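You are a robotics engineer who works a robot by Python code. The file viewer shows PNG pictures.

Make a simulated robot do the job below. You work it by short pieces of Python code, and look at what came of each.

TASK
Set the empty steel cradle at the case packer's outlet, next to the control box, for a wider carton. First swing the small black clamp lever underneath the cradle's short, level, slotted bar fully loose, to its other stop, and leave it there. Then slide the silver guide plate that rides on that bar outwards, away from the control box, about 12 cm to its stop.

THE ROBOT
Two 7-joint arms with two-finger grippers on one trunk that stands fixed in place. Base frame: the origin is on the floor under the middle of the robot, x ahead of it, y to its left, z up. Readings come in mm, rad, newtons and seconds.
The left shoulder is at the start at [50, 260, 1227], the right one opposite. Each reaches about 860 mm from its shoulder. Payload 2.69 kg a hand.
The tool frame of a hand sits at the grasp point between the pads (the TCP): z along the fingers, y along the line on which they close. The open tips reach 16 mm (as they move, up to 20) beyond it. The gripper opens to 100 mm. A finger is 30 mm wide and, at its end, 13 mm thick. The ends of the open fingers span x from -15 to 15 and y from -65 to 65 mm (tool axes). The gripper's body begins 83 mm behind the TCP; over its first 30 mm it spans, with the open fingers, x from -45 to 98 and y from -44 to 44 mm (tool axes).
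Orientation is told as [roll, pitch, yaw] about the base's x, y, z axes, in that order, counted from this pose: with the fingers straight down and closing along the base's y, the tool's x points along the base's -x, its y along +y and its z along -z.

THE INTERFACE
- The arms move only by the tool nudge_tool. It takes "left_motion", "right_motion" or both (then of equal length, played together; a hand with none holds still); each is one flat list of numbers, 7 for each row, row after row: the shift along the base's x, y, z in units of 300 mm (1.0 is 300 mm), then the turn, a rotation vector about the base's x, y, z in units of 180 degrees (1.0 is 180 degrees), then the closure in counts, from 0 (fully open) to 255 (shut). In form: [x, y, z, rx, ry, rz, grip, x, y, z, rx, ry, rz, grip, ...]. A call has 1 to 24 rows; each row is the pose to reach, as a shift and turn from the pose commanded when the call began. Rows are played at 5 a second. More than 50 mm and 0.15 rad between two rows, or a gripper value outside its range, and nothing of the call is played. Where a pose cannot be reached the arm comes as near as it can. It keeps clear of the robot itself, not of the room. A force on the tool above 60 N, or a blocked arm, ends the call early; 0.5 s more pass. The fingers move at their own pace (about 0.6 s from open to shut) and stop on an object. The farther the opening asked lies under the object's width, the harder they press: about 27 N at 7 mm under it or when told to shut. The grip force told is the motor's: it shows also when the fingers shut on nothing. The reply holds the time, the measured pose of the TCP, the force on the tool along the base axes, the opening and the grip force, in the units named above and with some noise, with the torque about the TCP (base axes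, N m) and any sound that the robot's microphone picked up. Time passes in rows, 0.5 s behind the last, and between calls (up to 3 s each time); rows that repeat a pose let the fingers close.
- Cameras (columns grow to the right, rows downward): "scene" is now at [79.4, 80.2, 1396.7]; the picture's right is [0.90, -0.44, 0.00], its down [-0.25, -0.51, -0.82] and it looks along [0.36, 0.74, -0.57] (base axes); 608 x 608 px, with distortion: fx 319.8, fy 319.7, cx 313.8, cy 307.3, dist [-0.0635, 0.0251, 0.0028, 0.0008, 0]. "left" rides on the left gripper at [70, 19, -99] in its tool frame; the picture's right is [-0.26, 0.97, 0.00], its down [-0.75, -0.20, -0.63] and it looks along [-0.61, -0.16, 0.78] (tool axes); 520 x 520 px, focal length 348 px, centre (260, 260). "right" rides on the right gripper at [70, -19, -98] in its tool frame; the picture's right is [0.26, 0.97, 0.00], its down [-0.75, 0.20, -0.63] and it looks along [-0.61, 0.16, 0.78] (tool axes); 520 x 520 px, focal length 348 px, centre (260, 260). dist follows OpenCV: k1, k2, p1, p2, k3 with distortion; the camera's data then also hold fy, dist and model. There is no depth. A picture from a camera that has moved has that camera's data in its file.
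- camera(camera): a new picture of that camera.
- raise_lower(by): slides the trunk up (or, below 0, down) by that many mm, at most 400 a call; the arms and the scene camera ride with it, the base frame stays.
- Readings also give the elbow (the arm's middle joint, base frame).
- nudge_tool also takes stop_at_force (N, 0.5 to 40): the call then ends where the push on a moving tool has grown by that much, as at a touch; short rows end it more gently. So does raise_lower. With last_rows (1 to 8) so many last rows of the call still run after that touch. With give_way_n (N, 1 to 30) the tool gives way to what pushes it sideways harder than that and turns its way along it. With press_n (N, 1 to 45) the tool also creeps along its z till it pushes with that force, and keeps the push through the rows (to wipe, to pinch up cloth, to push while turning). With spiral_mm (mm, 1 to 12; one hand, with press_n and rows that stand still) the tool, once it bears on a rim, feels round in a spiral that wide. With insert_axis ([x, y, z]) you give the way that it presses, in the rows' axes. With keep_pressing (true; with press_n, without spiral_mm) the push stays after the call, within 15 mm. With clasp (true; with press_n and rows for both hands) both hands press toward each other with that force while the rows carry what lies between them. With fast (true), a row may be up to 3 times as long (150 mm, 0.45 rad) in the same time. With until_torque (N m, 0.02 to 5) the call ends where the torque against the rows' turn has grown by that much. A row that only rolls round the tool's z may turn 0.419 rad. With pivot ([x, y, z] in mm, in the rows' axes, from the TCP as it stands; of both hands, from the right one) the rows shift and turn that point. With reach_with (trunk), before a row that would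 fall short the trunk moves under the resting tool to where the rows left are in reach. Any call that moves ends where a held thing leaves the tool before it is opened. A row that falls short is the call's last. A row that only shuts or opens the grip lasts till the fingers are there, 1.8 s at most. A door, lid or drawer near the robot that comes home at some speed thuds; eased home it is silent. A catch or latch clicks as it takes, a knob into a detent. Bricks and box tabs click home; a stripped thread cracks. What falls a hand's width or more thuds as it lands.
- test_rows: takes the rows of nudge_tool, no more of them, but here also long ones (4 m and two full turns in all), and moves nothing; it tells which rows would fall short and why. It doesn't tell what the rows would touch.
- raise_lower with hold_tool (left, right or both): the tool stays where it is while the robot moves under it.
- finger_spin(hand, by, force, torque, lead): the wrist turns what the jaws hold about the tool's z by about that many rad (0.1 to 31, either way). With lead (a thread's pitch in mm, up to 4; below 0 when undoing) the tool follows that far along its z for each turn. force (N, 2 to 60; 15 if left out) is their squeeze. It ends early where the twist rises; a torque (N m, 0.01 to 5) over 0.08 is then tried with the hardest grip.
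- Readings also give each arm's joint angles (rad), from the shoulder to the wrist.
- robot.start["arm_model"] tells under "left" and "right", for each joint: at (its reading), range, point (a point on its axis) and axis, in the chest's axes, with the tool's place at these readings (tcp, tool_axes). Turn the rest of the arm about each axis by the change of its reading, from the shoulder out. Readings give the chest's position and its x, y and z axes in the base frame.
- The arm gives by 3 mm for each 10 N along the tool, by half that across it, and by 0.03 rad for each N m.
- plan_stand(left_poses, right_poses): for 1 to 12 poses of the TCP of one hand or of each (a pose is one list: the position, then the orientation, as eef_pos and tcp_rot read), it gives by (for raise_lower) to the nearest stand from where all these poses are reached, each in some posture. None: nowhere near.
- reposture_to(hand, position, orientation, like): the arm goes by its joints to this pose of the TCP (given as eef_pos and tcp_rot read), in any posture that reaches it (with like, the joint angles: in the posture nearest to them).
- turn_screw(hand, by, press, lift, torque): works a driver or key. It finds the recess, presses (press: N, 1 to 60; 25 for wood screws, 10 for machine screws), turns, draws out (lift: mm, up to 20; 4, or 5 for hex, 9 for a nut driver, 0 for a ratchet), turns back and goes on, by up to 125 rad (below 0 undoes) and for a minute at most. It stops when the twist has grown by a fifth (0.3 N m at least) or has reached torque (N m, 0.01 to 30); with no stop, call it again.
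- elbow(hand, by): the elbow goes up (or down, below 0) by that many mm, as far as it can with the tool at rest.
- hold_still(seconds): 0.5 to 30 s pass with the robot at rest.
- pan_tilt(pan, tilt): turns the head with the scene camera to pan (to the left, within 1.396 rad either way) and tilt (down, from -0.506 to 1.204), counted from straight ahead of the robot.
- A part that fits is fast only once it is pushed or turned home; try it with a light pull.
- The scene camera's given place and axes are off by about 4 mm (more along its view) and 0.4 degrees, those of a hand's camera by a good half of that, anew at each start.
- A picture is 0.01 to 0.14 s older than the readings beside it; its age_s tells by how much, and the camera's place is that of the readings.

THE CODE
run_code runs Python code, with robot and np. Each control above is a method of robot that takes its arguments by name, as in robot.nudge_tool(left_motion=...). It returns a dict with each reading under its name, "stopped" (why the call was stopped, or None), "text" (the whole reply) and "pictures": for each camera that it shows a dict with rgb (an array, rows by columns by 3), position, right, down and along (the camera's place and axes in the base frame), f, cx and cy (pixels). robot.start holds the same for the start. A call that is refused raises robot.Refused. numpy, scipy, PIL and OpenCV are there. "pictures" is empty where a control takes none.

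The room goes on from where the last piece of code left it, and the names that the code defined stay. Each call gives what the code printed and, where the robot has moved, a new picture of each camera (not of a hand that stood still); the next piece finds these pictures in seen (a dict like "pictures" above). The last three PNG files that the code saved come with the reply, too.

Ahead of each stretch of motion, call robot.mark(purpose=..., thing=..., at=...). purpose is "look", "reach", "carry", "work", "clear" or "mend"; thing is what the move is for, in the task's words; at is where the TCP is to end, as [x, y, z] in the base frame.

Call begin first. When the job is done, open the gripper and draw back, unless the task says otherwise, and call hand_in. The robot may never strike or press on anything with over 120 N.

Request:
begin()

```text
The code runs in /workdir/runs/start0.
t: 0.0
left_eef_pos: [371.7, 426.9, 1326.7]
left_tcp_rot: [0.0, -0.002, 0.003]
left_wrist_force: [0.0, 0.2, 0.1]
left_moment: [0.01, 0.01, -0.01]
left_finger_gap: 100.1
left_grip_force: 0.0
left_joint angles: [-0.03, 2.265, 0.407, 1.635, 2.313, -1.806, 0.319]
left_elbow: [78.4, 510.6, 1445.1]
right_eef_pos: [370.9, 64.1, 1218.8]
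right_tcp_rot: [0.001, 0.001, 0.0]
right_wrist_force: [-0.7, 0.2, -0.5]
right_moment: [0.01, -0.02, 0.01]
right_finger_gap: 100.0
right_grip_force: 0.1
right_joint angles: [2.021, 0.038, -1.463, 1.532, -1.122, 1.702, -1.592]
right_elbow: [346.5, -255.9, 1373.0]
trunk travel left (down, up): [-285.0, 38.0]
chest position: [0.1, -0.3, 1228.1]
chest axes: [[1.0, 0.0004, 0.0], [-0.0004, 1.0, 0.0], [0.0, 0.0, 1.0]]
head pan, tilt: [1.114, 0.604]
at 0 s; pictures: scene, right, left
```

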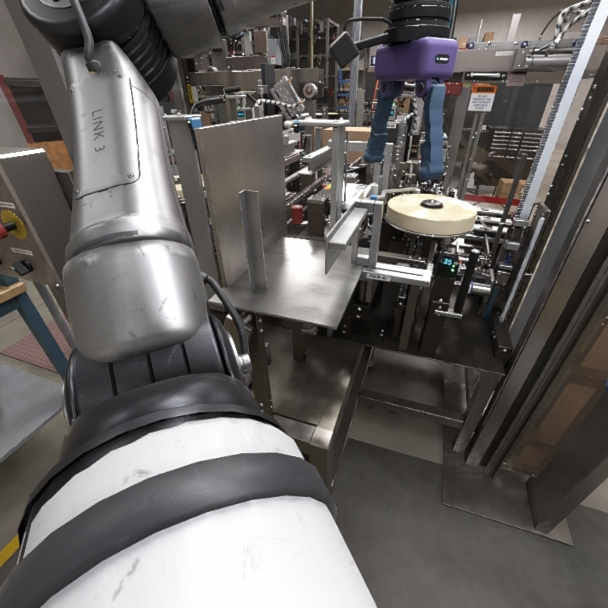

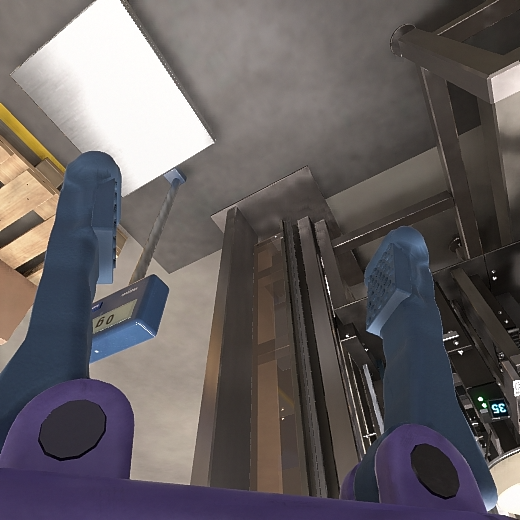

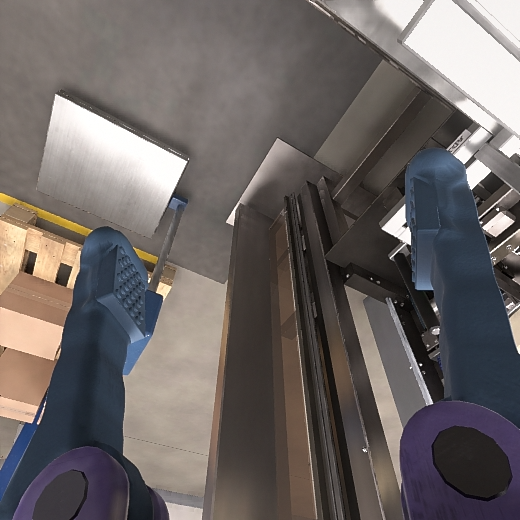

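```python
from PIL import Image
import cv2
s=robot.start
print(s.keys())
for k,v in s['pictures'].items():
    print(k,{a:b for a,b in v.items() if a!='rgb'})
print(s['arm_model'])
def crop(p,box,name,sc=4):
    im=Image.fromarray(p['rgb']).crop(box)
    im=im.resize((im.width*sc,im.height*sc),Image.BICUBIC); im.save(name)
crop(s['pictures']['scene'],(270,160,490,340),'a.png',5)
crop(s['pictures']['scene'],(150,80,550,480),'b.png',3)
```

```text
dict_keys(['stopped', 'text', 't', 'left_eef_pos', 'left_tcp_rot', 'left_wrist_force', 'left_moment', 'left_finger_gap', 'left_grip_force', 'left_joint angles', 'left_elbow', 'right_eef_pos', 'right_tcp_rot', 'right_wrist_force', 'right_moment', 'right_finger_gap', 'right_grip_force', 'right_joint angles', 'right_elbow', 'trunk travel left (down, up)', 'chest position', 'chest axes', 'head pan, tilt', 'pictures', 'arm_model'])
scene {'position': array([  79.4,   80.2, 1396.7]), 'right': array([ 0.8975, -0.4411,  0.    ]), 'down': array([-0.2503, -0.5094, -0.8233]), 'along': array([ 0.3631,  0.7389, -0.5676]), 'f': 319.8, 'cx': 313.8, 'cy': 307.3, 'fy': 319.7, 'dist': array([-0.0635,  0.0251,  0.0028,  0.0008,  0.    ]), 'model': 'radial', 'age_s': 0.096}
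right {'position': array([ 302. ,   44.2, 1316.4]), 'right': array([-0.2583,  0.9661,  0.0022]), 'down': array([0.7499, 0.1991, 0.631 ]), 'along': array([ 0.6091,  0.1646, -0.7758]), 'f': 347.8, 'cx': 260.0, 'cy': 260.0, 'age_s': 0.095}
left {'position': array([ 301.4,  444.2, 1425.1]), 'right': array([2.564e-01, 9.666e-01, 3.000e-04]), 'down': array([ 0.7509, -0.1994,  0.6296]), 'along': array([ 0.6085, -0.1612, -0.777 ]), 'f': 347.8, 'cx': 260.0, 'cy': 260.0, 'age_s': 0.116}
{'left': {'at': [-0.02915, 2.26596, 0.40719, 1.63572, 2.31274, -1.80694, 0.31852], 'range': [[-1.15192, 2.96706], [-0.40143, 2.56563], [-2.56563, 2.56563], [0.03491, 2.51327], [-2.86234, 2.86234], [-2.00713, 2.00713], [-3.00197, 3.00197]], 'point': [[50.0, 191.4, 0.0], [50.0, 260.0, 0.0], [51.9, 336.0, 63.4], [74.7, 508.3, 216.8], [170.9, 492.3, 254.0], [371.8, 426.4, 305.2], [371.9, 426.4, 250.2]], 'axis': [[0.0, -1.0, 0.0], [0.9996, 0.0, -0.0292], [-0.0187, -0.7679, -0.6403], [0.3752, 0.5882, -0.7164], [-0.9236, 0.303, -0.2349], [-0.3117, -0.9502, -0.0002], [-0.0009, 0.0001, 1.0]], 'slides': [False, False, False, False, False, False, False], 'tcp': [372.0, 426.4, 100.2], 'tool_axes': [[-1.0, -0.0016, -0.0009], [-0.0016, 1.0, -0.0001], [0.0009, -0.0001, -1.0]]}, 'right': {'at': [2.02127, 0.03805, -1.46206, 1.5331, -1.12172, 1.70117, -1.59191], 'range': [[-1.15192, 2.96706], [-0.40143, 2.56563], [-2.56563, 2.56563], [0.03491, 2.51327], [-2.86234, 2.86234], [-2.00713, 2.00713], [-3.00197, 3.00197]], 'point': [[50.0, -191.4, 0.0], [50.0, -260.0, 0.0], [139.1, -263.8, 43.1], [346.6, -252.7, 145.9], [366.7, -152.7, 167.8], [371.2, 63.0, 196.2], [371.2, 63.0, 141.2]], 'axis': [[0.0, -1.0, 0.0], [0.4354, 0.0, -0.9002], [0.8996, -0.038, 0.4351], [-0.4366, -0.1085, 0.8931], [0.0206, 0.9912, 0.1305], [-0.9998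, 0.0208, -0.0001], [0.0001, 0.0005, -1.0]], 'slides': [False, False, False, False, False, False, False], 'tcp': [371.2, 63.1, -8.8], 'tool_axes': [[-1.0, -0.0003, -0.0001], [-0.0003, 1.0, 0.0005], [0.0001, 0.0005, -1.0]]}}
at 0 s; pictures: a.png, b.png
```

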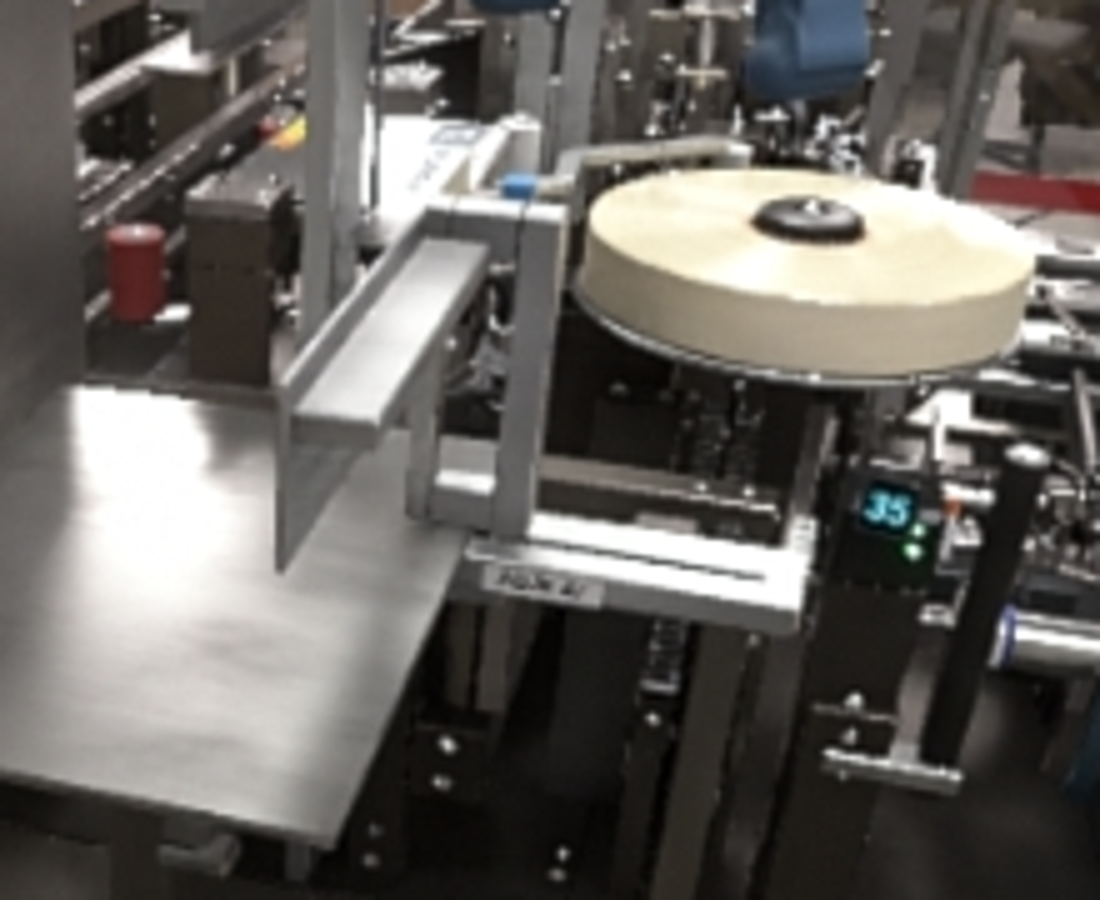

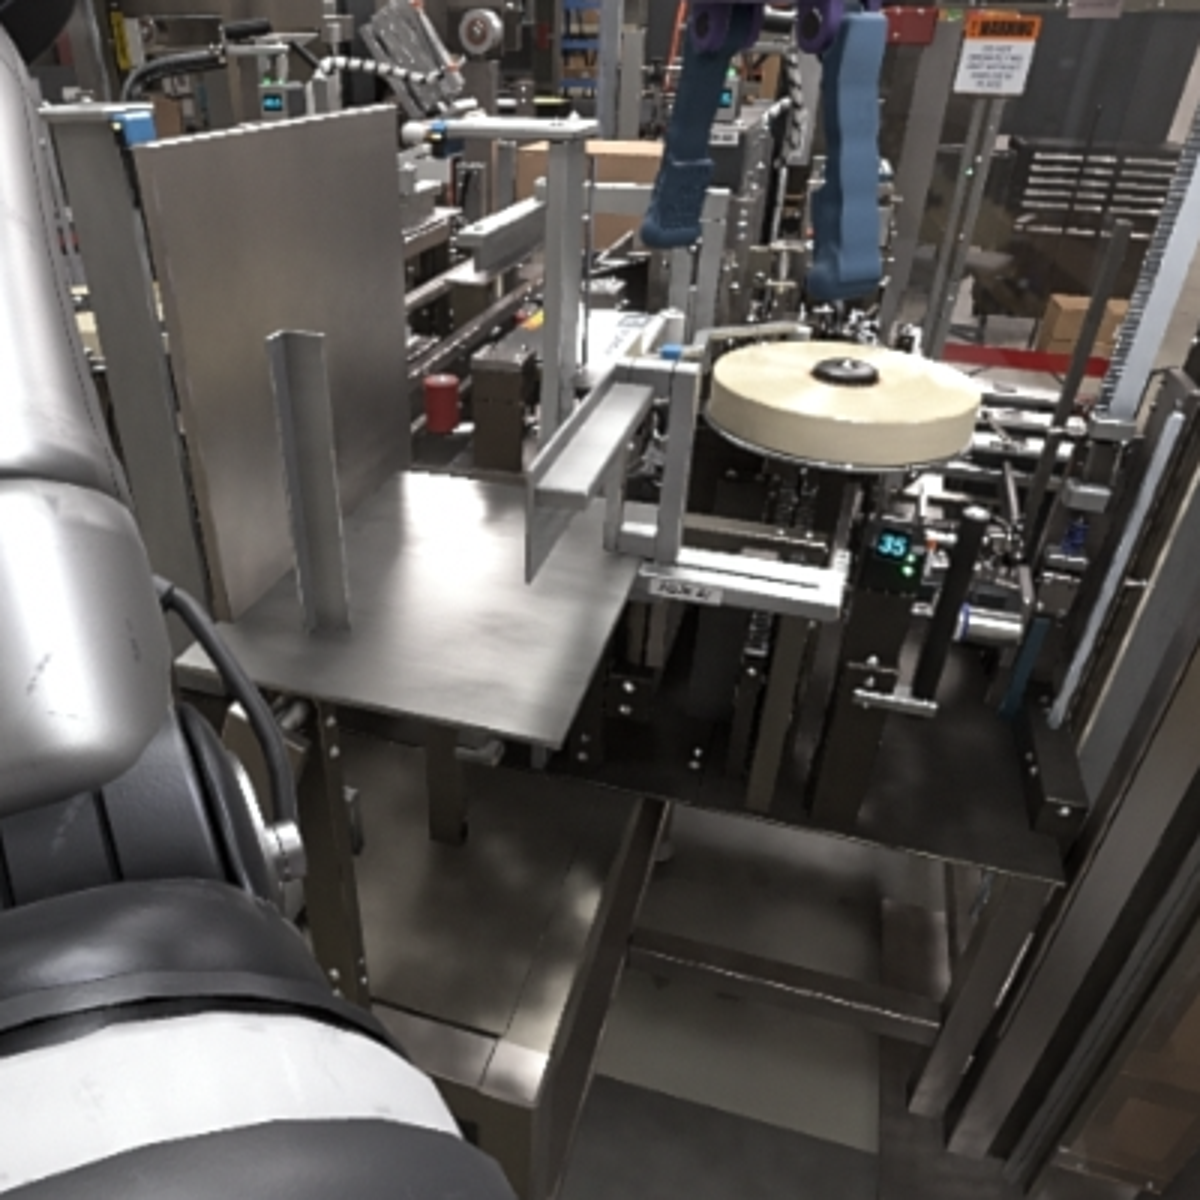

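```python
crop(s['pictures']['left'],(280,0,520,300),'a.png',4)
crop(s['pictures']['right'],(300,0,520,520),'b.png',2)
def ray(p,u,v):
    if 'dist' in p and p.get('dist') is not None:
        K=np.array([[p['f'],0,p['cx']],[0,p.get('fy',p['f']),p['cy']],[0,0,1]])
        x,y=cv2.undistortPoints(np.array([[[u,v]]],float),K,np.array(p['dist'],float))[0,0]
    else:
        x=(u-p['cx'])/p['f'];y=(v-p['cy'])/p['f']
    d=p['right']*x+p['down']*y+p['along']
    return np.array(p['position'],float),d/np.linalg.norm(d)
def proj(p,P):
    d=np.array(P,float)-p['position']
    c=np.array([d@p['right'],d@p['down'],d@p['along']])
    K=np.array([[p['f'],0,p['cx']],[0,p.get('fy',p['f']),p['cy']],[0,0,1]])
    dist=np.array(p['dist'],float) if p.get('dist') is not None else np.zeros(5)
    return cv2.projectPoints(c[None],np.zeros(3),np.zeros(3),K,dist)[0][0,0]
def tri(*rs):
    A=np.zeros((3,3));b=np.zeros(3)
    for o,d in rs:
        M=np.eye(3)-np.outer(d,d);A+=M;b+=M@o
    P=np.linalg.solve(A,b)
    return P,[round(float(np.linalg.norm(np.cross(P-o,d))),1) for o,d in rs]
def onz(p,u,v,z):
    o,d=ray(p,u,v);return o+d*(z-o[2])/d[2]
np.set_printoptions(precision=3,suppress=True)
S0=s['pictures']['scene'];L0=s['pictures']['left'];R0=s['pictures']['right']
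for z in (800,900,1000):
    print(z,[onz(S0,u,v,z).round() for u,v in [(336.5,329.5),(222,289),(285,238),(429.5,281),(364,268)]])
```

```text
800 [array([470., 722., 800.]), array([ 215., 1108.,  800.]), array([ 597., 1448.,  800.]), array([930., 822., 800.]), array([ 765., 1018.,  800.])]
900 [array([405., 615., 900.]), array([192., 936., 900.]), array([ 510., 1219.,  900.]), array([787., 698., 900.]), array([650., 861., 900.])]
1000 [array([ 339.,  507., 1000.]), array([ 170.,  764., 1000.]), array([ 423.,  990., 1000.]), array([ 645.,  574., 1000.]), array([ 535.,  704., 1000.])]
at 0 s; pictures: a.png, b.png
```

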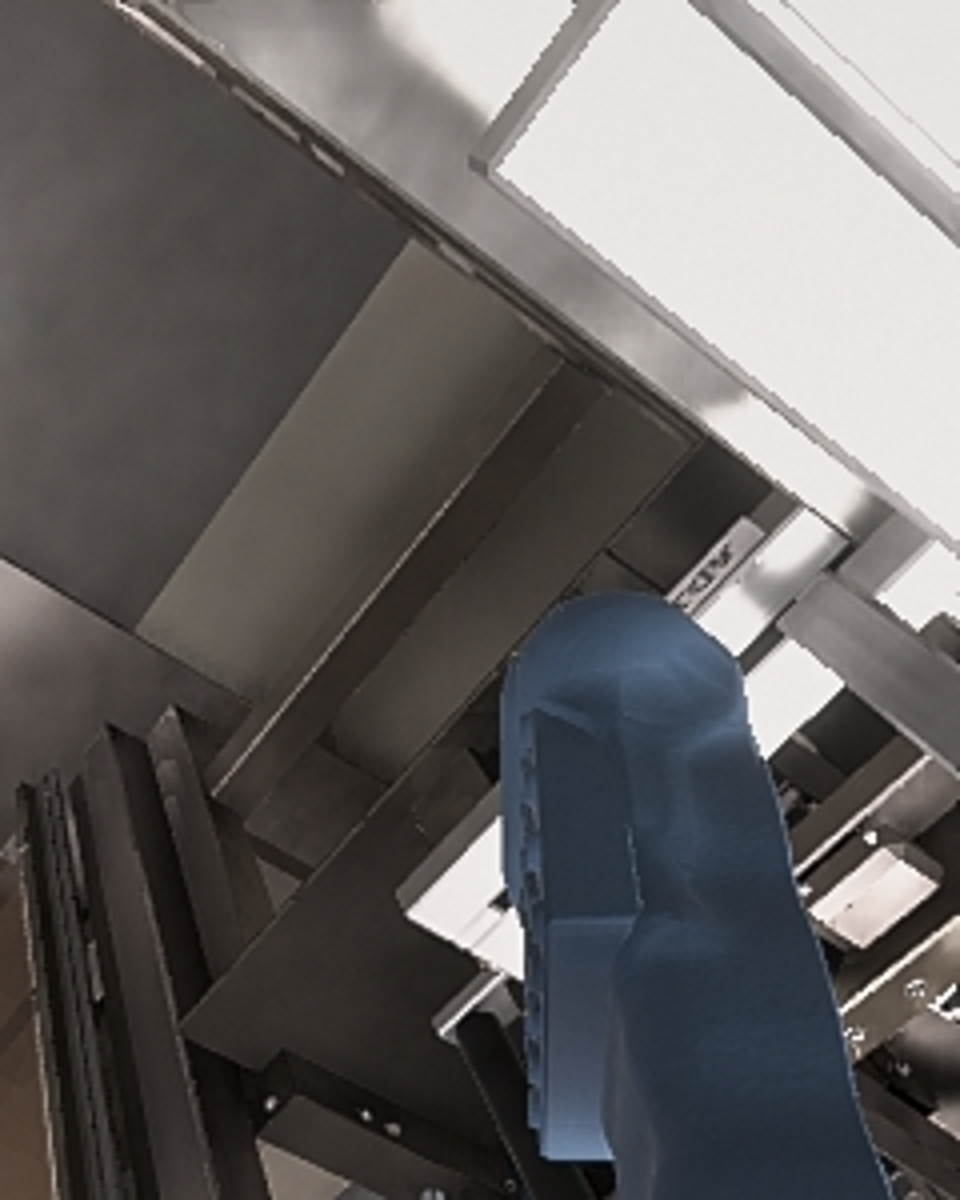

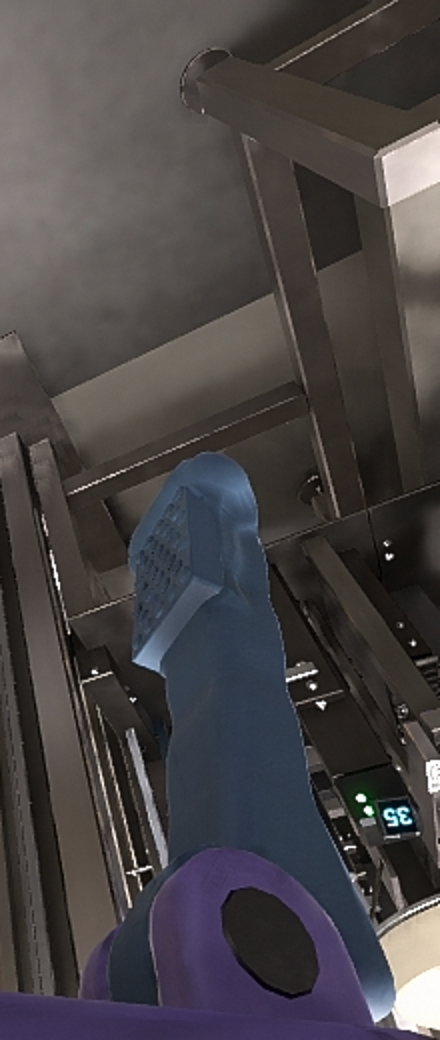

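```python
def sA(x,y): return ray(S0,270+x/5-.5,160+y/5-.5)
def lA(x,y): return ray(L0,280+x/4-.5,y/4-.5)
print('bar corner',tri(sA(800,598),lA(406,916)))
print('rib corner',tri(sA(380,422),lA(495,170)))
print('label left top',tri(sA(485,562),lA(755,525)))
print('post bottom near outer',tri(sA(528,540),lA(778,625)))
print('slot end',tri(sA(765,577),lA(478,925)))
print('35',tri(sA(888,508),ray(R0,300+398/2,818/2)))
```

```text
bar corner (array([ 595.596,  533.394, 1037.548]), [1.4, 1.4])
rib corner (array([ 355.134,  520.854, 1173.903]), [1.8, 1.8])
label left top (array([ 490.958,  634.705, 1031.756]), [1.8, 1.8])
post bottom near outer (array([ 523.38 ,  644.597, 1031.6  ]), [1.5, 1.5])
slot end (array([ 602.665,  558.516, 1035.796]), [2.4, 2.4])
35 (array([832.247, 687.487, 963.028]), [1.4, 1.4])
at 0 s; pictures: none, as the robot has not moved
```

```python
def avg(cam,n=8):
    ps=[robot.camera(camera=cam)['pictures'][cam] for i in range(n)]
    p=dict(ps[-1]);p['rgb']=np.mean([q['rgb'].astype(float) for q in ps],0).round().astype(np.uint8);return p
S1=avg('scene');L1=avg('left')
def cropg(p,box,name,sc=4,g=0.6,grid=None):
    a=(255*(p['rgb']/255.)**g).astype(np.uint8)
    im=Image.fromarray(a).crop(box)
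    im=im.resize((im.width*sc,im.height*sc),Image.LANCZOS); im.save(name)
cropg(S1,(315,185,445,335),'a.png',8,0.6)
cropg(L1,(370,0,520,260),'b.png',5,0.9)
cropg(S1,(0,100,300,450),'c.png',3,0.8)
```

```text
at 0 s; pictures: a.png, b.png, c.png
```

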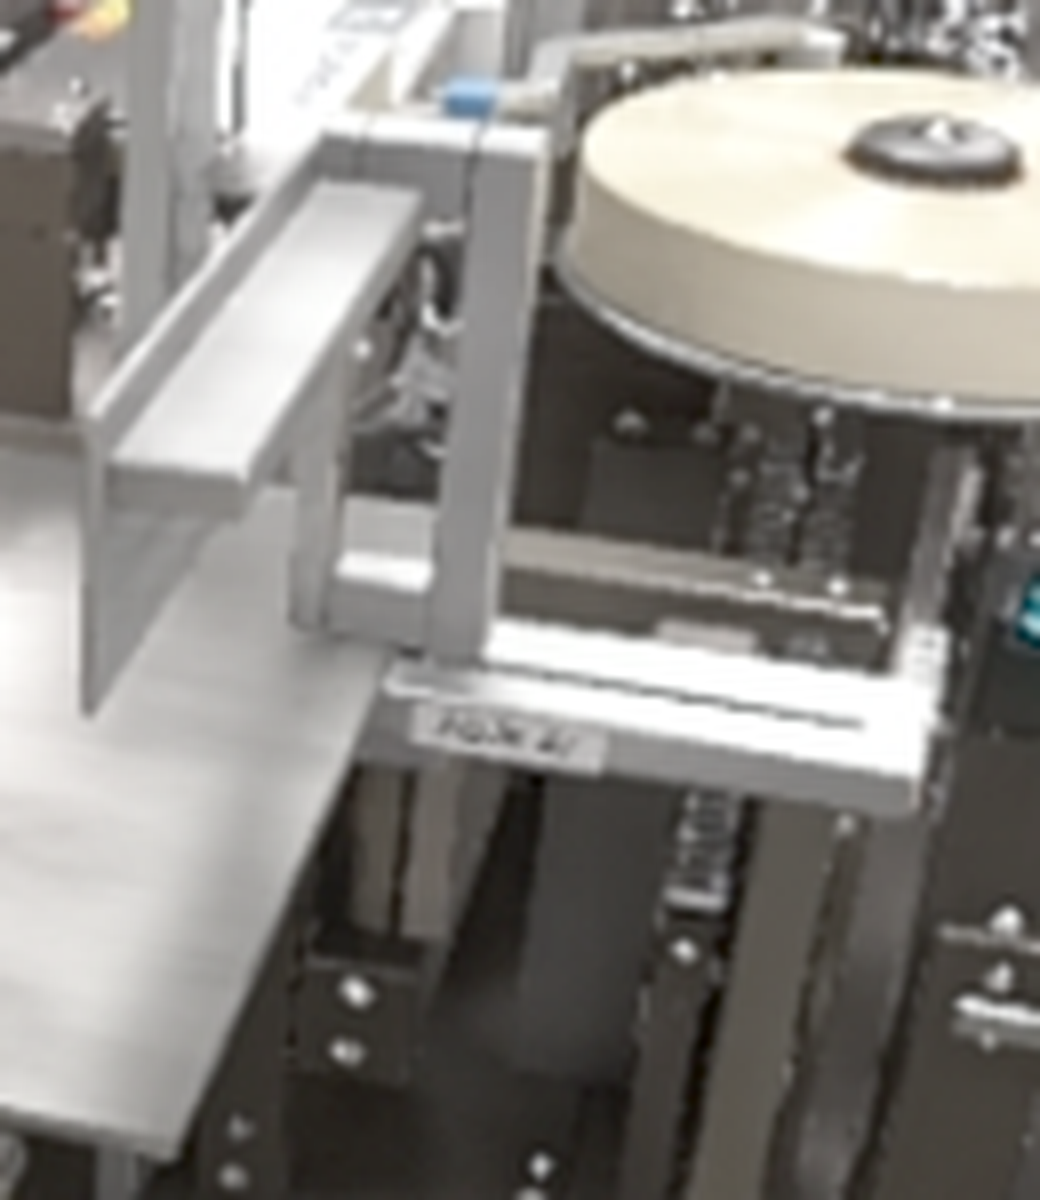

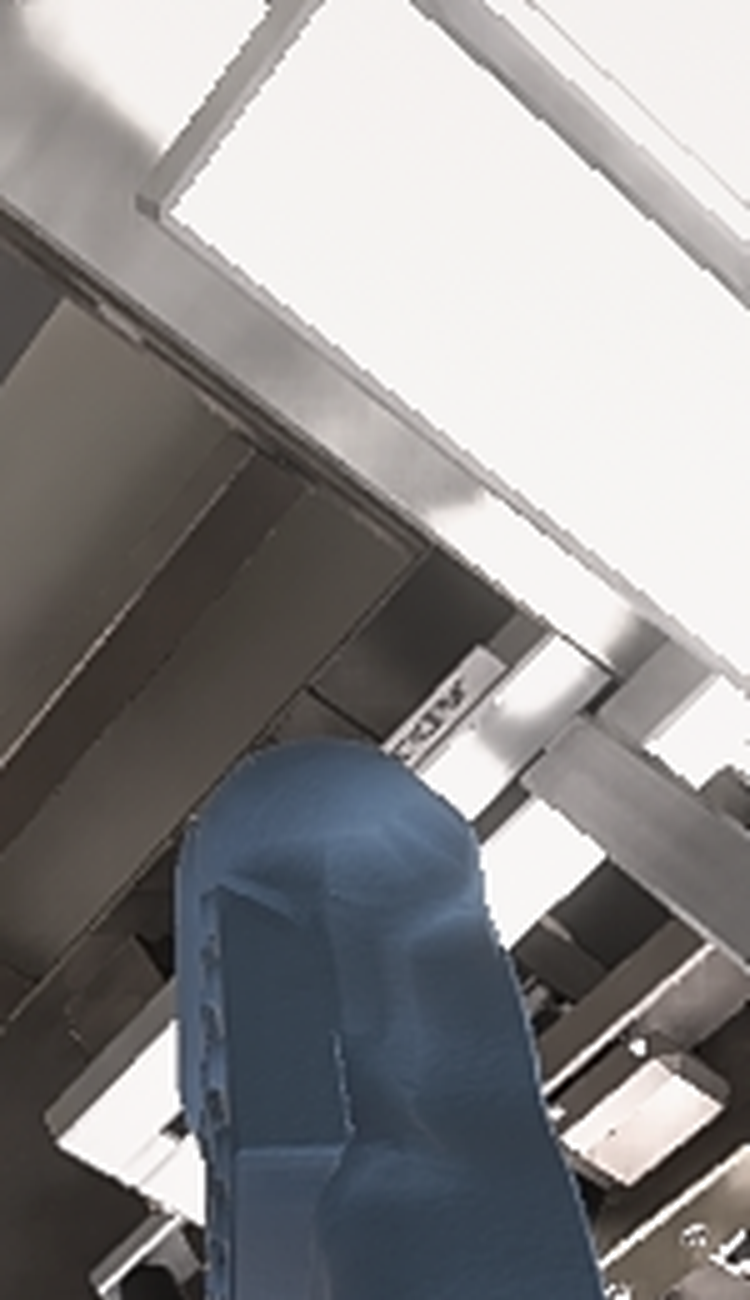

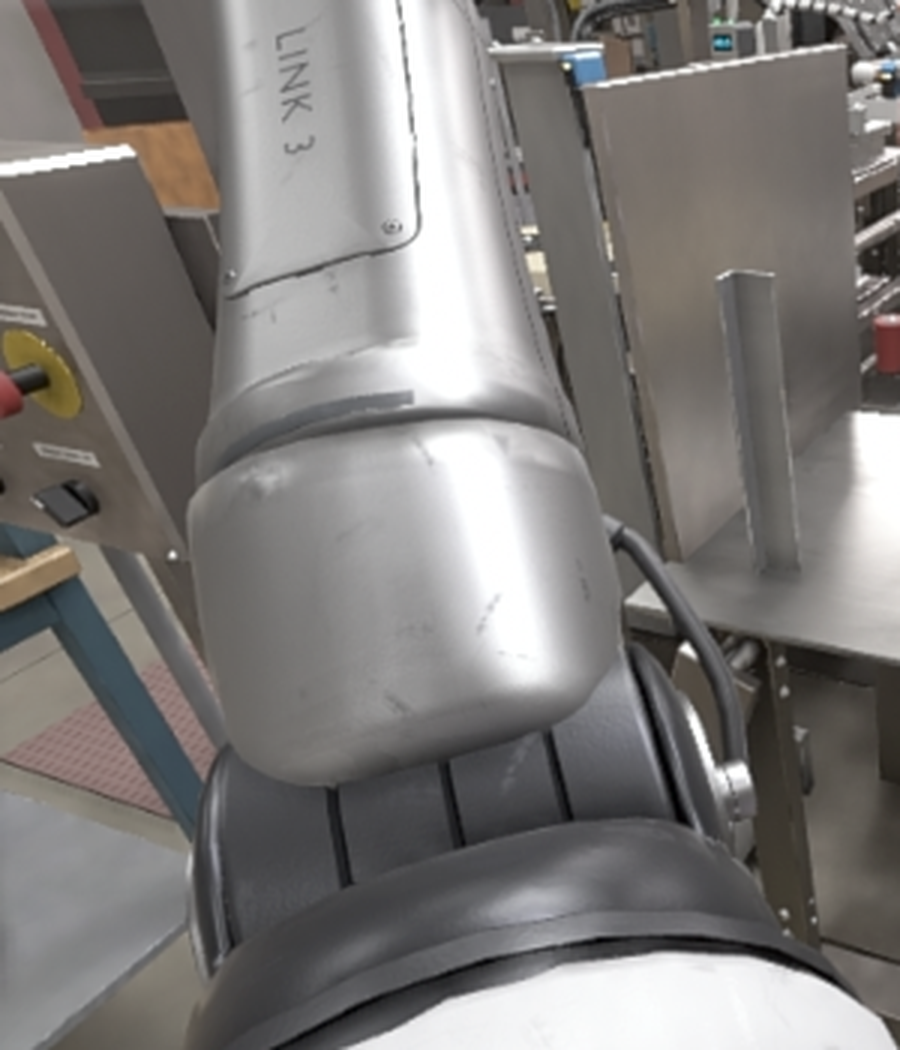

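```python
def sB(x,y): return (315+x/8-.5,185+y/8-.5)
def lB(x,y): return (370+x/5-.5,y/5-.5)
def ang(a,b): d=b-a; return np.degrees(np.arctan2(d[1],d[0]))
print('bar edge',ang(onz(S1,*sB(385,688),1035),onz(S1,*sB(920,772),1035)))
print('slot',ang(onz(S1,*sB(490,663),1035),onz(S1,*sB(862,725),1035)))
print('rib S',ang(onz(S1,*sB(245,475),1174),onz(S1,*sB(422,195),1174)))
print('rib L',ang(onz(L1,*lB(170,212),1174),onz(L1,*lB(750,680),1174)))
print('plate S',ang(onz(S1,*sB(178,1148),1035),onz(S1,*sB(385,680),1035)))
print('plate L',ang(onz(L1,*lB(0,198),1035),onz(L1,*lB(612,678),1035)))
print('plate front S',ang(onz(S1,222,306,1035),onz(S1,*sB(178,1148),1035)))
for z in (1025,1035,1045):
    print(z,onz(S1,*sB(178,1148),z),onz(S1,*sB(385,685),z),onz(L1,*lB(0,198),z),onz(L1,*lB(555,633),z))
print(onz(S1,*sB(422,195),1174),onz(S1,*sB(318,186),1174),onz(S1,*sB(112,460),1174))
```

```text
bar edge -44.71174018681274
slot -46.34302504898999
rib S 45.323512990604165
rib L 44.85573082979938
plate S 45.34292935927342
plate L 44.66063234228527
plate front S -43.615914535540256
1025 [ 325.631  483.856 1025.   ] [ 496.951  656.319 1025.   ] [ 373.581  535.919 1025.   ] [ 490.601  651.621 1025.   ]
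1035 [ 319.006  472.996 1035.   ] [ 485.718  640.819 1035.   ] [ 371.777  533.627 1035.   ] [ 485.872  646.437 1035.   ]
1045 [ 312.382  462.137 1045.   ] [ 474.484  625.32  1045.   ] [ 369.973  531.334 1045.   ] [ 481.143  641.253 1045.   ]
[ 502.755  668.512 1174.   ] [ 480.573  688.097 1174.   ] [ 334.021  539.954 1174.   ]
at 0 s; pictures: none, as the robot has not moved
```

```python
from scipy.spatial.transform import Rotation as Rot
from scipy.optimize import least_squares
U=np.array([1,-1,0])/2**.5;V=np.array([1,1,0])/2**.5;Z=np.array([0,0,1.])
M=np.array([U,V,Z])
def m2b(p): return M.T@np.array(p,float)
def b2m(p): return M@np.array(p,float)
am=s['arm_model']['left']
R0t=np.diag([-1.,1,-1])
def rpy2R(r): return Rot.from_euler('xyz',r).as_matrix()@R0t
def R2rpy(R): return Rot.from_matrix(R@R0t).as_euler('xyz')
def fk(q,chest=np.array([0,0,1228.])):
    R=np.eye(3);t=np.zeros(3);pts=[]
    for i in range(7):
        p=np.array(am['point'][i]);a=np.array(am['axis'][i]);a=a/np.linalg.norm(a)
        pts.append(R@p+t+chest)
        Ri=Rot.from_rotvec(a*(q[i]-am['at'][i])).as_matrix()
        t=R@(p-Ri@p)+t;R=R@Ri
    return R@np.array(am['tcp'])+t+chest,R@np.array(am['tool_axes']).T,np.array(pts)
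lo,hi=np.array(am['range']).T
def toolR(yaw,up=0,roll=0):
    return (Rot.from_euler('z',yaw,degrees=True)*Rot.from_euler('y',-90-up,degrees=True)).as_matrix()@R0t@Rot.from_euler('z',roll,degrees=True).as_matrix()
def ik(P,R,q0,chest=np.array([0,0,1228.]),ez=None,w=0.5):
    def f(q):
        p,r,pts=fk(q,chest)
        e=[p-P,300*Rot.from_matrix(r@R.T).as_rotvec(),w*(q-q0)]
        if ez is not None: e.append([0.05*(pts[3][2]-ez)])
        return np.concatenate(e)
    r=least_squares(f,np.clip(q0,lo+.02,hi-.02),bounds=(lo+.01,hi-.01))
    return r.x,np.linalg.norm(r.fun[:6])
q0=np.array(s['left_joint angles'])
print(fk(q0)[0])
rng=np.random.default_rng(0)
P=m2b([-35,690,975]);R=toolR(65)
for ez in (1100,1000,920):
    sols=[]
    for k in range(14):
        q,e=ik(P,R,rng.uniform(lo,hi) if k else q0,ez=ez,w=0.02)
        if e<2 and not any(np.abs(q-x).max()<.2 for x in sols):
            sols.append(q);print(ez,q,b2m(fk(q)[2][3]).round(),np.abs(q-q0).max().round(2))
def rows_to(P0,R0_,P1,R1,g,n):
    rv=Rot.from_matrix(R1@R0_.T).as_rotvec();out=[]
    for i in range(1,n+1):
        a=i/n;out+=list((P1-P0)*a/300)+list(rv*a/np.pi)+[g]
    return [float(x) for x in out]
r=robot.test_rows(left_motion=rows_to(np.array(s['left_eef_pos']),rpy2R(s['left_tcp_rot']),P,R,0,16));print(r)
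```

```text
[ 372.333  426.557 1327.868]
1100 [ 0.735  1.066 -1.35   1.869 -0.386 -1.966  1.972] [-260.  503. 1100.] 2.7
1100 [ 0.735  1.066 -1.35   1.869  2.756  1.966 -1.17 ] [-260.  503. 1100.] 3.77
1100 [ 0.167 -0.391  0.566  1.869 -1.628 -0.532  1.147] [-18. 185. 926.] 3.94
1100 [ 1.641  0.839 -2.551  1.868 -2.852  1.996 -0.547] [-155.  550. 1228.] 5.17
1100 [ 0.167 -0.391  0.565  1.869  1.513  0.533 -1.995] [-18. 185. 926.] 2.66
1000 [ 0.158  0.816 -0.551  1.869 -0.796 -1.725  1.604] [-276.  422. 1000.] 3.11
1000 [ 0.166 -0.391  0.565  1.869  1.513  0.533 -1.995] [-18. 185. 926.] 2.66
1000 [ 0.158  0.816 -0.551  1.869  2.346  1.726 -1.538] [-275.  422. 1000.] 3.53
920 [-0.016  0.374 -0.085  1.869 -1.131 -1.33   1.333] [-222.  314.  920.] 3.44
920 [-0.016  0.374 -0.086  1.869  2.01   1.331 -1.809] [-222.  314.  920.] 3.14
920 [ 0.139 -0.349  0.518  1.869 -1.589 -0.583  1.143] [-32. 189. 920.] 3.9
{'stopped': None, 'text': 'left hand would fall short: row 15, 16 (row 15: joint 1, 2 at its end (1 is at the shoulder); short by 4.0 mm and 0.017 rad; another posture of the arm reaches the last pose; with reach_with the robot looks for a place from which the rows are in reach)', 'left hand would fall short': 'row 15, 16 (row 15: joint 1, 2 at its end (1 is at the shoulder); short by 4.0 mm and 0.017 rad; another posture of the arm reaches the last pose; with reach_with the robot looks for a place from which the rows are in reach)', 'pictures': {}}
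at 0 s; pictures: scene
```

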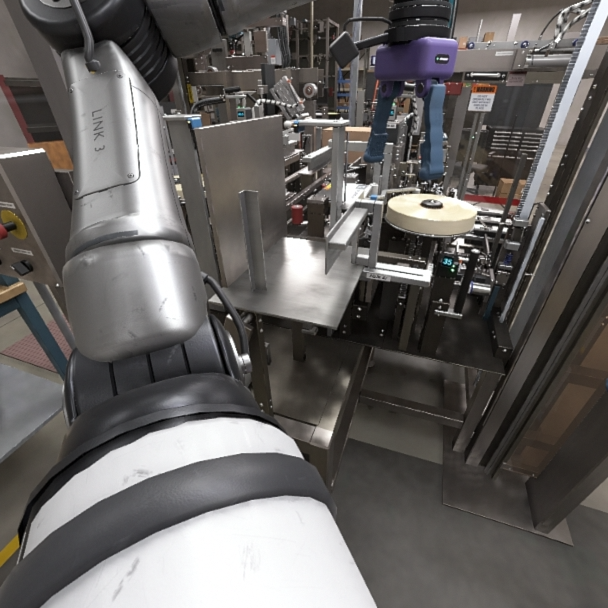

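```python
def showpath(qa,qb,n=10):
    Pa=fk(qa)[0];Pb=fk(qb)[0];d=(Pb-Pa)/np.linalg.norm(Pb-Pa)
    for a in np.linspace(0,1,n+1):
        q=qa+(qb-qa)*a;p,r,pts=fk(q)
        print(round(a,2),'tcp',b2m(p).round(),'z',b2m(r[:,2]).round(2),'cam',b2m(p+r@[98,19,-99]).round(),'wr',b2m(pts[5]).round(),'el',b2m(pts[3]).round(),'dev',np.linalg.norm(np.cross(p-Pa,d)).round())
for qq in ([-0.016,0.2,0.05,1.869,-1.131,-1.33,1.333],[-0.016,0.2,0.05,1.869,2.01,1.331,-1.809]):
    q,e=ik(m2b([-25,680,975]),toolR(65),np.array(qq));print(q,e);showpath(q0,q)
print(b2m(s['right_eef_pos']))
```

```text
[-0.017  0.261 -0.039  1.877 -1.213 -1.264  1.289] 9.494594321842895e-05
0.0 tcp [ -38.  565. 1328.] z [ 0. -0. -1.] cam [-121.  509. 1427.] wr [ -39.  565. 1533.] el [-307.  413. 1445.] dev 0.0
0.1 tcp [ -82.  641. 1275.] z [-0.02  0.16 -0.99] cam [-151.  556. 1363.] wr [ -78.  609. 1478.] el [-335.  439. 1390.] dev 73.0
0.2 tcp [-122.  703. 1217.] z [-0.07  0.3  -0.95] cam [-173.  595. 1291.] wr [-107.  642. 1412.] el [-355.  457. 1329.] dev 132.0
0.3 tcp [-153.  750. 1156.] z [-0.14  0.43 -0.89] cam [-186.  625. 1213.] wr [-125.  662. 1339.] el [-366.  465. 1264.] dev 173.0
0.4 tcp [-173.  780. 1097.] z [-0.21  0.54 -0.81] cam [-190.  646. 1134.] wr [-130.  669. 1264.] el [-368.  465. 1197.] dev 197.0
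0.5 tcp [-178.  795. 1045.] z [-0.27  0.65 -0.71] cam [-183.  656. 1059.] wr [-123.  663. 1191.] el [-359.  455. 1131.] dev 201.0
0.6 tcp [-169.  796. 1002.] z [-0.31  0.74 -0.6 ] cam [-166.  656.  992.] wr [-105.  645. 1124.] el [-342.  436. 1070.] dev 187.0
0.7 tcp [-146.  784.  971.] z [-0.34  0.82 -0.46] cam [-138.  647.  938.] wr [ -77.  616. 1066.] el [-316.  408. 1014.] dev 157.0
0.8 tcp [-112.  759.  956.] z [-0.35  0.88 -0.32] cam [-100.  631.  899.] wr [ -41.  578. 1021.] el [-282.  374.  968.] dev 113.0
0.9 tcp [-70. 724. 957.] z [-0.35  0.92 -0.16] cam [-56. 608. 878.] wr [  1. 535. 990.] el [-242.  333.  932.] dev 59.0
1.0 tcp [-25. 680. 975.] z [-0.34  0.94 -0.  ] cam [ -9. 580. 877.] wr [ 45. 487. 975.] el [-198.  289.  909.] dev 0.0
[-0.017  0.261 -0.039  1.877  1.928  1.265 -1.853] 9.47423288751622e-05
0.0 tcp [ -38.  565. 1328.] z [ 0. -0. -1.] cam [-121.  509. 1427.] wr [ -39.  565. 1533.] el [-307.  413. 1445.] dev 0.0
0.1 tcp [  -7.  612. 1285.] z [ 0.35  0.01 -0.94] cam [-126.  570. 1346.] wr [ -78.  609. 1478.] el [-335.  439. 1390.] dev 44.0
0.2 tcp [  24.  654. 1255.] z [ 0.64  0.06 -0.76] cam [-112.  621. 1268.] wr [-107.  642. 1412.] el [-355.  457. 1329.] dev 86.0
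0.3 tcp [  48.  692. 1233.] z [ 0.84  0.15 -0.52] cam [ -85.  664. 1199.] wr [-125.  662. 1339.] el [-366.  465. 1264.] dev 123.0
0.4 tcp [  61.  726. 1215.] z [ 0.93  0.28 -0.24] cam [ -56.  699. 1142.] wr [-130.  669. 1264.] el [-368.  465. 1197.] dev 151.0
0.5 tcp [  60.  754. 1195.] z [0.89 0.45 0.02] cam [ -33.  725. 1095.] wr [-123.  663. 1191.] el [-359.  455. 1131.] dev 167.0
0.6 tcp [  48.  773. 1168.] z [0.75 0.63 0.22] cam [ -21.  738. 1051.] wr [-105.  645. 1124.] el [-342.  436. 1070.] dev 168.0
0.7 tcp [  28.  779. 1132.] z [0.51 0.8  0.32] cam [ -18.  735. 1006.] wr [ -77.  616. 1066.] el [-316.  408. 1014.] dev 154.0
0.8 tcp [   6.  767. 1085.] z [0.23 0.92 0.31] cam [-20. 709. 959.] wr [ -41.  578. 1021.] el [-282.  374.  968.] dev 122.0
0.9 tcp [ -14.  735. 1030.] z [-0.07  0.98  0.2 ] cam [-19. 657. 914.] wr [  1. 535. 990.] el [-242.  333.  932.] dev 71.0
1.0 tcp [-25. 680. 975.] z [-0.34  0.94 -0.  ] cam [ -9. 580. 877.] wr [ 45. 487. 975.] el [-198.  289.  909.] dev 0.0
[ 216.94   307.591 1218.8  ]
at 0 s; pictures: none, as the robot has not moved
```

```python
def simpath(poses,q,chest=np.array([0,0,1228.]),pr=1):
    for i,(P,R) in enumerate(poses):
        q,e=ik(P,R,q,chest,w=2)
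        pts=fk(q,chest)[2]
        if i%pr==0 or i==len(poses)-1: print(i+1,q.round(2),round(e,1),'tcp',b2m(P).round(),'wr',b2m(pts[5]).round(),'el',b2m(pts[3]).round())
    return q
def lin(P0,R0_,P1,R1,n):
    rv=Rot.from_matrix(R1@R0_.T).as_rotvec()
    return [(P0+(P1-P0)*i/n,Rot.from_rotvec(rv*i/n).as_matrix()@R0_) for i in range(1,n+1)]
Ps=np.array(s['left_eef_pos']);Rs=rpy2R(s['left_tcp_rot'])
simpath(lin(Ps,Rs,m2b([-35,690,975]),toolR(65),16),q0)
def swivel(P,R,q,chest=np.array([0,0,1228.]),sgn=1,N=60,pr=5):
    q,e=ik(P,R,q,chest);prev=None
    for k in range(N):
        p,r,pts=fk(q,chest);J=[];de=[]
        for j in range(7):
            dq=q.copy();dq[j]+=1e-4;p2,r2,pt2=fk(dq,chest)
            J.append(np.r_[p2-p,300*Rot.from_matrix(r2@r.T).as_rotvec()]/1e-4);de.append((pt2[3][2]-pts[3][2])/1e-4)
        n=np.linalg.svd(np.array(J).T)[2][-1]
        if prev is None: n*=np.sign(n@de)*sgn
        else: n*=np.sign(n@prev)
        prev=n
        if k%pr==0: print('  ',q.round(2),b2m(pts[3]).round())
        qn=q+0.08*n
        if (qn<lo).any() or (qn>hi).any(): print('   limit',q.round(2),b2m(pts[3]).round());break
        q,e=ik(P,R,qn,chest)
    return q
```

```text
1 [ 0.02  2.22  0.36  1.75  2.21 -1.7   0.41] 0.0 tcp [ -39.  573. 1305.] wr [ -43.  552. 1509.] el [-321.  411. 1434.]
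2 [ 0.07  2.18  0.31  1.86  2.1  -1.61  0.51] 0.0 tcp [ -39.  580. 1283.] wr [ -45.  539. 1483.] el [-333.  411. 1424.]
3 [ 0.11  2.15  0.26  1.96  1.97 -1.52  0.63] 0.0 tcp [ -38.  588. 1261.] wr [ -47.  526. 1456.] el [-343.  411. 1414.]
4 [ 0.14  2.12  0.2   2.06  1.84 -1.45  0.75] 0.0 tcp [ -38.  596. 1239.] wr [ -47.  515. 1427.] el [-350.  412. 1406.]
5 [ 0.16  2.1   0.13  2.15  1.68 -1.38  0.9 ] 0.0 tcp [ -38.  604. 1217.] wr [ -46.  504. 1395.] el [-353.  414. 1399.]
6 [ 0.14  2.09  0.08  2.23  1.5  -1.33  1.06] 0.0 tcp [ -38.  612. 1195.] wr [ -43.  494. 1362.] el [-353.  419. 1394.]
7 [ 0.09  2.07  0.05  2.29  1.31 -1.31  1.24] 0.0 tcp [ -37.  620. 1173.] wr [ -40.  485. 1328.] el [-349.  427. 1389.]
8 [-0.01  2.06  0.04  2.34  1.1  -1.33  1.44] 0.0 tcp [ -37.  627. 1151.] wr [ -35.  478. 1292.] el [-340.  440. 1382.]
9 [-0.15  2.05  0.06  2.37  0.9  -1.37  1.63] 0.0 tcp [ -37.  635. 1129.] wr [ -29.  473. 1254.] el [-325.  457. 1375.]
10 [-0.34  2.06  0.11  2.37  0.72 -1.44  1.83] 0.0 tcp [ -37.  643. 1107.] wr [ -22.  470. 1216.] el [-303.  475. 1370.]
11 [-0.55  2.1   0.17  2.35  0.58 -1.52  2.02] 0.0 tcp [ -36.  651. 1085.] wr [ -14.  469. 1176.] el [-274.  494. 1363.]
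12 [-0.76  2.16  0.23  2.3   0.48 -1.62  2.21] 0.0 tcp [ -36.  659. 1063.] wr [  -5.  470. 1136.] el [-240.  512. 1351.]
13 [-0.95  2.23  0.28  2.22  0.43 -1.72  2.37] 0.0 tcp [ -36.  667. 1041.] wr [   4.  473. 1096.] el [-205.  528. 1332.]
14 [-1.12  2.29  0.34  2.12  0.41 -1.81  2.5 ] 0.0 tcp [ -36.  674. 1019.] wr [  14.  479. 1055.] el [-174.  539. 1308.]
15 [-1.14  2.56  0.16  2.04  0.6  -1.75  2.82] 11.0 tcp [-35. 682. 997.] wr [  20.  488. 1028.] el [ -92.  530. 1325.]
16 [-1.14  2.56  0.14  2.    0.62 -1.75  2.88] 44.1 tcp [-35. 690. 975.] wr [  18.  500. 1025.] el [ -92.  530. 1325.]
at 0 s; pictures: none, as the robot has not moved
```

```python
P1=m2b([0,670,1090]);R1=toolR(55,-5)
q1=simpath(lin(Ps,Rs,P1,R1,14),q0,pr=2)
swivel(P1,R1,q1,sgn=-1)
print()
P1=m2b([60,640,1150]);R1=toolR(10,0)
q1=simpath(lin(Ps,Rs,P1,R1,14),q0,pr=2)
swivel(P1,R1,q1,sgn=-1)
```

```text
1 [ 0.02  2.23  0.37  1.74  2.22 -1.7   0.41] 0.0 tcp [ -36.  572. 1310.] wr [ -43.  550. 1514.] el [-320.  411. 1436.]
3 [ 0.11  2.17  0.29  1.94  2.   -1.52  0.62] 0.0 tcp [ -31.  587. 1276.] wr [ -45.  523. 1470.] el [-341.  408. 1419.]
5 [ 0.16  2.13  0.19  2.12  1.72 -1.36  0.9 ] 0.0 tcp [ -25.  602. 1242.] wr [ -43.  497. 1417.] el [-351.  409. 1408.]
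7 [ 0.11  2.12  0.12  2.27  1.36 -1.28  1.25] 0.0 tcp [ -20.  617. 1208.] wr [ -34.  477. 1357.] el [-346.  419. 1403.]
9 [-0.1   2.11  0.13  2.37  0.96 -1.34  1.65] 0.0 tcp [ -14.  632. 1175.] wr [ -20.  463. 1290.] el [-321.  444. 1398.]
11 [-0.44  2.18  0.2   2.37  0.63 -1.51  2.05] 0.0 tcp [  -8.  647. 1141.] wr [  -1.  458. 1218.] el [-269.  479. 1393.]
13 [-0.79  2.29  0.29  2.28  0.46 -1.74  2.38] 0.0 tcp [  -3.  662. 1107.] wr [  23.  463. 1145.] el [-200.  513. 1370.]
14 [-0.95  2.35  0.33  2.19  0.42 -1.85  2.52] 0.0 tcp [  -0.  670. 1090.] wr [  35.  469. 1108.] el [-167.  526. 1350.]
   [-0.95  2.35  0.33  2.19  0.42 -1.85  2.52] [-167.  526. 1350.]
   [-1.08  2.17  0.54  2.19  0.27 -1.92  2.32] [-209.  535. 1305.]
   limit [-1.14  2.12  0.62  2.19  0.21 -1.93  2.26] [-220.  536. 1289.]

1 [ 0.02  2.21  0.39  1.73  2.24 -1.7   0.37] 0.0 tcp [ -32.  570. 1314.] wr [ -47.  552. 1518.] el [-323.  413. 1431.]
3 [ 0.13  2.09  0.34  1.9   2.05 -1.51  0.49] 0.0 tcp [ -18.  581. 1289.] wr [ -61.  528. 1482.] el [-350.  417. 1400.]
5 [ 0.24  1.95  0.25  2.08  1.8  -1.35  0.63] 0.0 tcp [  -4.  592. 1264.] wr [ -72.  506. 1437.] el [-372.  426. 1357.]
7 [ 0.43  1.78  0.04  2.24  1.46 -1.26  0.78] 0.0 tcp [  10.  602. 1238.] wr [ -79.  488. 1383.] el [-384.  440. 1298.]
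9 [ 0.62  1.83 -0.35  2.37  1.08 -0.98  1.04] 0.0 tcp [  25.  613. 1213.] wr [ -80.  475. 1322.] el [-396.  425. 1303.]
11 [ 0.65  1.78 -0.61  2.44  0.5  -0.9   1.4 ] 0.0 tcp [  39.  624. 1188.] wr [ -76.  468. 1255.] el [-394.  434. 1283.]
13 [ 0.59  1.66 -0.8   2.42 -0.1  -0.96  1.72] 0.0 tcp [  53.  635. 1163.] wr [ -65.  469. 1186.] el [-380.  455. 1248.]
14 [ 0.54  1.58 -0.85  2.38 -0.36 -1.01  1.83] 0.0 tcp [  60.  640. 1150.] wr [ -58.  472. 1150.] el [-369.  465. 1224.]
   [ 0.54  1.58 -0.85  2.38 -0.36 -1.01  1.83] [-369.  465. 1224.]
   [ 0.82  1.58 -1.13  2.38 -0.36 -1.01  1.83] [-370.  465. 1223.]
   [ 1.1   1.58 -1.41  2.38 -0.36 -1.01  1.83] [-370.  465. 1223.]
   [ 1.39  1.58 -1.7   2.38 -0.36 -1.01  1.82] [-370.  465. 1222.]
   [ 1.67  1.58 -1.98  2.38 -0.36 -1.01  1.82] [-370.  464. 1222.]
   [ 1.95  1.58 -2.26  2.38 -0.36 -1.01  1.82] [-370.  464. 1221.]
   [ 2.24  1.58 -2.54  2.38 -0.36 -1.01  1.81] [-370.  464. 1220.]
   limit [ 2.24  1.58 -2.54  2.38 -0.36 -1.01  1.81] [-370.  464. 1220.]
at 0 s; pictures: none, as the robot has not moved
```

```python
print('frame corner',b2m(tri(ray(S0,150+540/3,80+1100/3),ray(R0,300+380/2,152/2))[0]))
print('angle',b2m(onz(S1,260,290,1025)),'wall',b2m(onz(S1,226,287,1025)),'corner',b2m(onz(S1,208,301,1025)))
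boxes=[((-480,565,960),(-113,1000,1027)),((-155,619,1070),(-117,840,1192)),((-155,812,1030),(-85,840,1192)),((-120,798,1008),(45,850,1036)),
((-400,600,1025),(-320,680,1260)),((-520,590,1025),(-420,1000,1380)),((-80,870,1080),(220,1150,1160)),((-480,540,0),(-90,1000,700)),
((120,200,1190),(300,390,1500))]
def bd(p,b):
    return np.linalg.norm(np.maximum(0,np.maximum(np.array(b[0])-p,p-np.array(b[1]))),axis=-1)
def spheres(q,chest=np.array([0,0,1228.]),half=58):
    p,r,pts=fk(q,chest);S=[]
    for a in np.linspace(.3,1,4): S.append((pts[1]+(pts[3]-pts[1])*a,62))
    for a in np.linspace(0,1,6): S.append((pts[3]+(pts[5]-pts[3])*a,55))
    for t,rad in [((0,0,-150),50),((0,0,-105),52),((70,19,-105),35),((0,half,0),20),((0,-half,0),20),((0,half,-45),24),((0,-half,-45),24)]:
        S.append((p+r@np.array(t),rad))
    return np.array([b2m(c) for c,_ in S]),np.array([x for _,x in S])
def clear(q,**k):
    C,r=spheres(q,**k);return np.array([(bd(C,b)-r).min() for b in boxes])
from scipy.optimize import minimize
Pf=m2b([-25,680,975]);Rf=toolR(65)
qf,e=ik(Pf,Rf,np.array([-0.016,0.3,0.0,1.869,-1.131,-1.33,1.333]));print(qf,clear(q0),clear(qf))
def pathq(qm): return [q0+(qm-q0)*a for a in np.linspace(0,1,7)]+[qm+(qf-qm)*a for a in np.linspace(0,1,7)[1:]]
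def cost(qm):
    Q=pathq(qm);F=[fk(q) for q in Q]
    L=sum(np.linalg.norm(a[0]-b[0])+100*Rot.from_matrix(a[1]@b[1].T).magnitude() for a,b in zip(F,F[1:]))
    c=sum((np.maximum(0,70-clear(q))**2).sum() for q in Q)
    return L+c*0.3+30*(np.linalg.norm(qm-q0)+np.linalg.norm(qf-qm))
g=(q0+qf)/2;g[3]=2.3
res=minimize(cost,g,method='L-BFGS-B',bounds=list(zip(lo+.1,hi-.12)),options=dict(maxiter=40))
qm=res.x;print(qm,res.fun);showpath(q0,qm,6);showpath(qm,qf,6);print(np.min([clear(q) for q in pathq(qm)],0))
```

```text
frame corner [-114.311  580.294  613.767]
angle [-310.055  648.857 1025.   ] wall [-389.642  635.946 1025.   ] corner [-395.201  573.247 1025.   ]
[-0.015  0.307 -0.074  1.877 -1.185 -1.308  1.307] [282.624 121.471 226.939 329.377 201.405 158.27  292.96  586.589 154.114] [ 13.498  82.133 141.585  83.561 225.64  315.214 179.951 186.187 192.615]
[ 0.845  2.043 -0.556  2.393  1.021 -0.53  -0.109] 3014.875537377841
0.0 tcp [ -38.  565. 1328.] z [ 0. -0. -1.] cam [-121.  509. 1427.] wr [ -39.  565. 1533.] el [-307.  413. 1445.] dev 0.0
0.17 tcp [ -54.  607. 1308.] z [ 0.05  0.25 -0.97] cam [-143.  532. 1386.] wr [ -64.  556. 1506.] el [-334.  399. 1434.] dev 47.0
0.33 tcp [ -64.  641. 1296.] z [ 0.11  0.47 -0.88] cam [-163.  559. 1353.] wr [ -86.  545. 1475.] el [-359.  387. 1420.] dev 82.0
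0.5 tcp [ -63.  662. 1289.] z [ 0.2   0.64 -0.75] cam [-174.  585. 1326.] wr [-103.  531. 1442.] el [-381.  377. 1402.] dev 98.0
0.67 tcp [ -46.  665. 1287.] z [ 0.34  0.73 -0.59] cam [-171.  605. 1308.] wr [-115.  514. 1408.] el [-400.  370. 1381.] dev 91.0
0.83 tcp [ -15.  645. 1287.] z [ 0.52  0.74 -0.43] cam [-152.  614. 1298.] wr [-121.  493. 1374.] el [-415.  365. 1358.] dev 58.0
1.0 tcp [  24.  600. 1287.] z [ 0.71  0.64 -0.27] cam [-117.  605. 1295.] wr [-123.  468. 1343.] el [-426.  364. 1334.] dev 0.0
0.0 tcp [  24.  600. 1287.] z [ 0.71  0.64 -0.27] cam [-117.  605. 1295.] wr [-123.  468. 1343.] el [-426.  364. 1334.] dev 0.0
0.17 tcp [  67.  638. 1273.] z [ 0.72  0.67 -0.17] cam [ -73.  638. 1261.] wr [ -80.  500. 1308.] el [-393.  436. 1278.] dev 57.0
0.33 tcp [  95.  676. 1252.] z [ 0.67  0.74 -0.05] cam [ -38.  660. 1210.] wr [ -41.  524. 1261.] el [-353.  478. 1202.] dev 102.0
0.5 tcp [  99.  712. 1214.] z [0.52 0.85 0.05] cam [ -14.  669. 1141.] wr [  -9.  537. 1203.] el [-312.  483. 1114.] dev 127.0
0.67 tcp [  75.  734. 1151.] z [0.29 0.95 0.08] cam [  -1.  662. 1058.] wr [  17.  539. 1133.] el [-274.  451. 1029.] dev 122.0
0.83 tcp [  30.  728. 1066.] z [-0.02  1.    0.05] cam [  0. 633. 966.] wr [  34.  523. 1056.] el [-239.  387.  958.] dev 81.0
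1.0 tcp [-25. 680. 975.] z [-0.34  0.94 -0.  ] cam [ -9. 580. 877.] wr [ 45. 487. 975.] el [-207.  300.  913.] dev 0.0
[ 13.498  48.389  83.187  60.805  55.301  68.874 102.405 186.187 134.601]
at 0 s; pictures: none, as the robot has not moved
```

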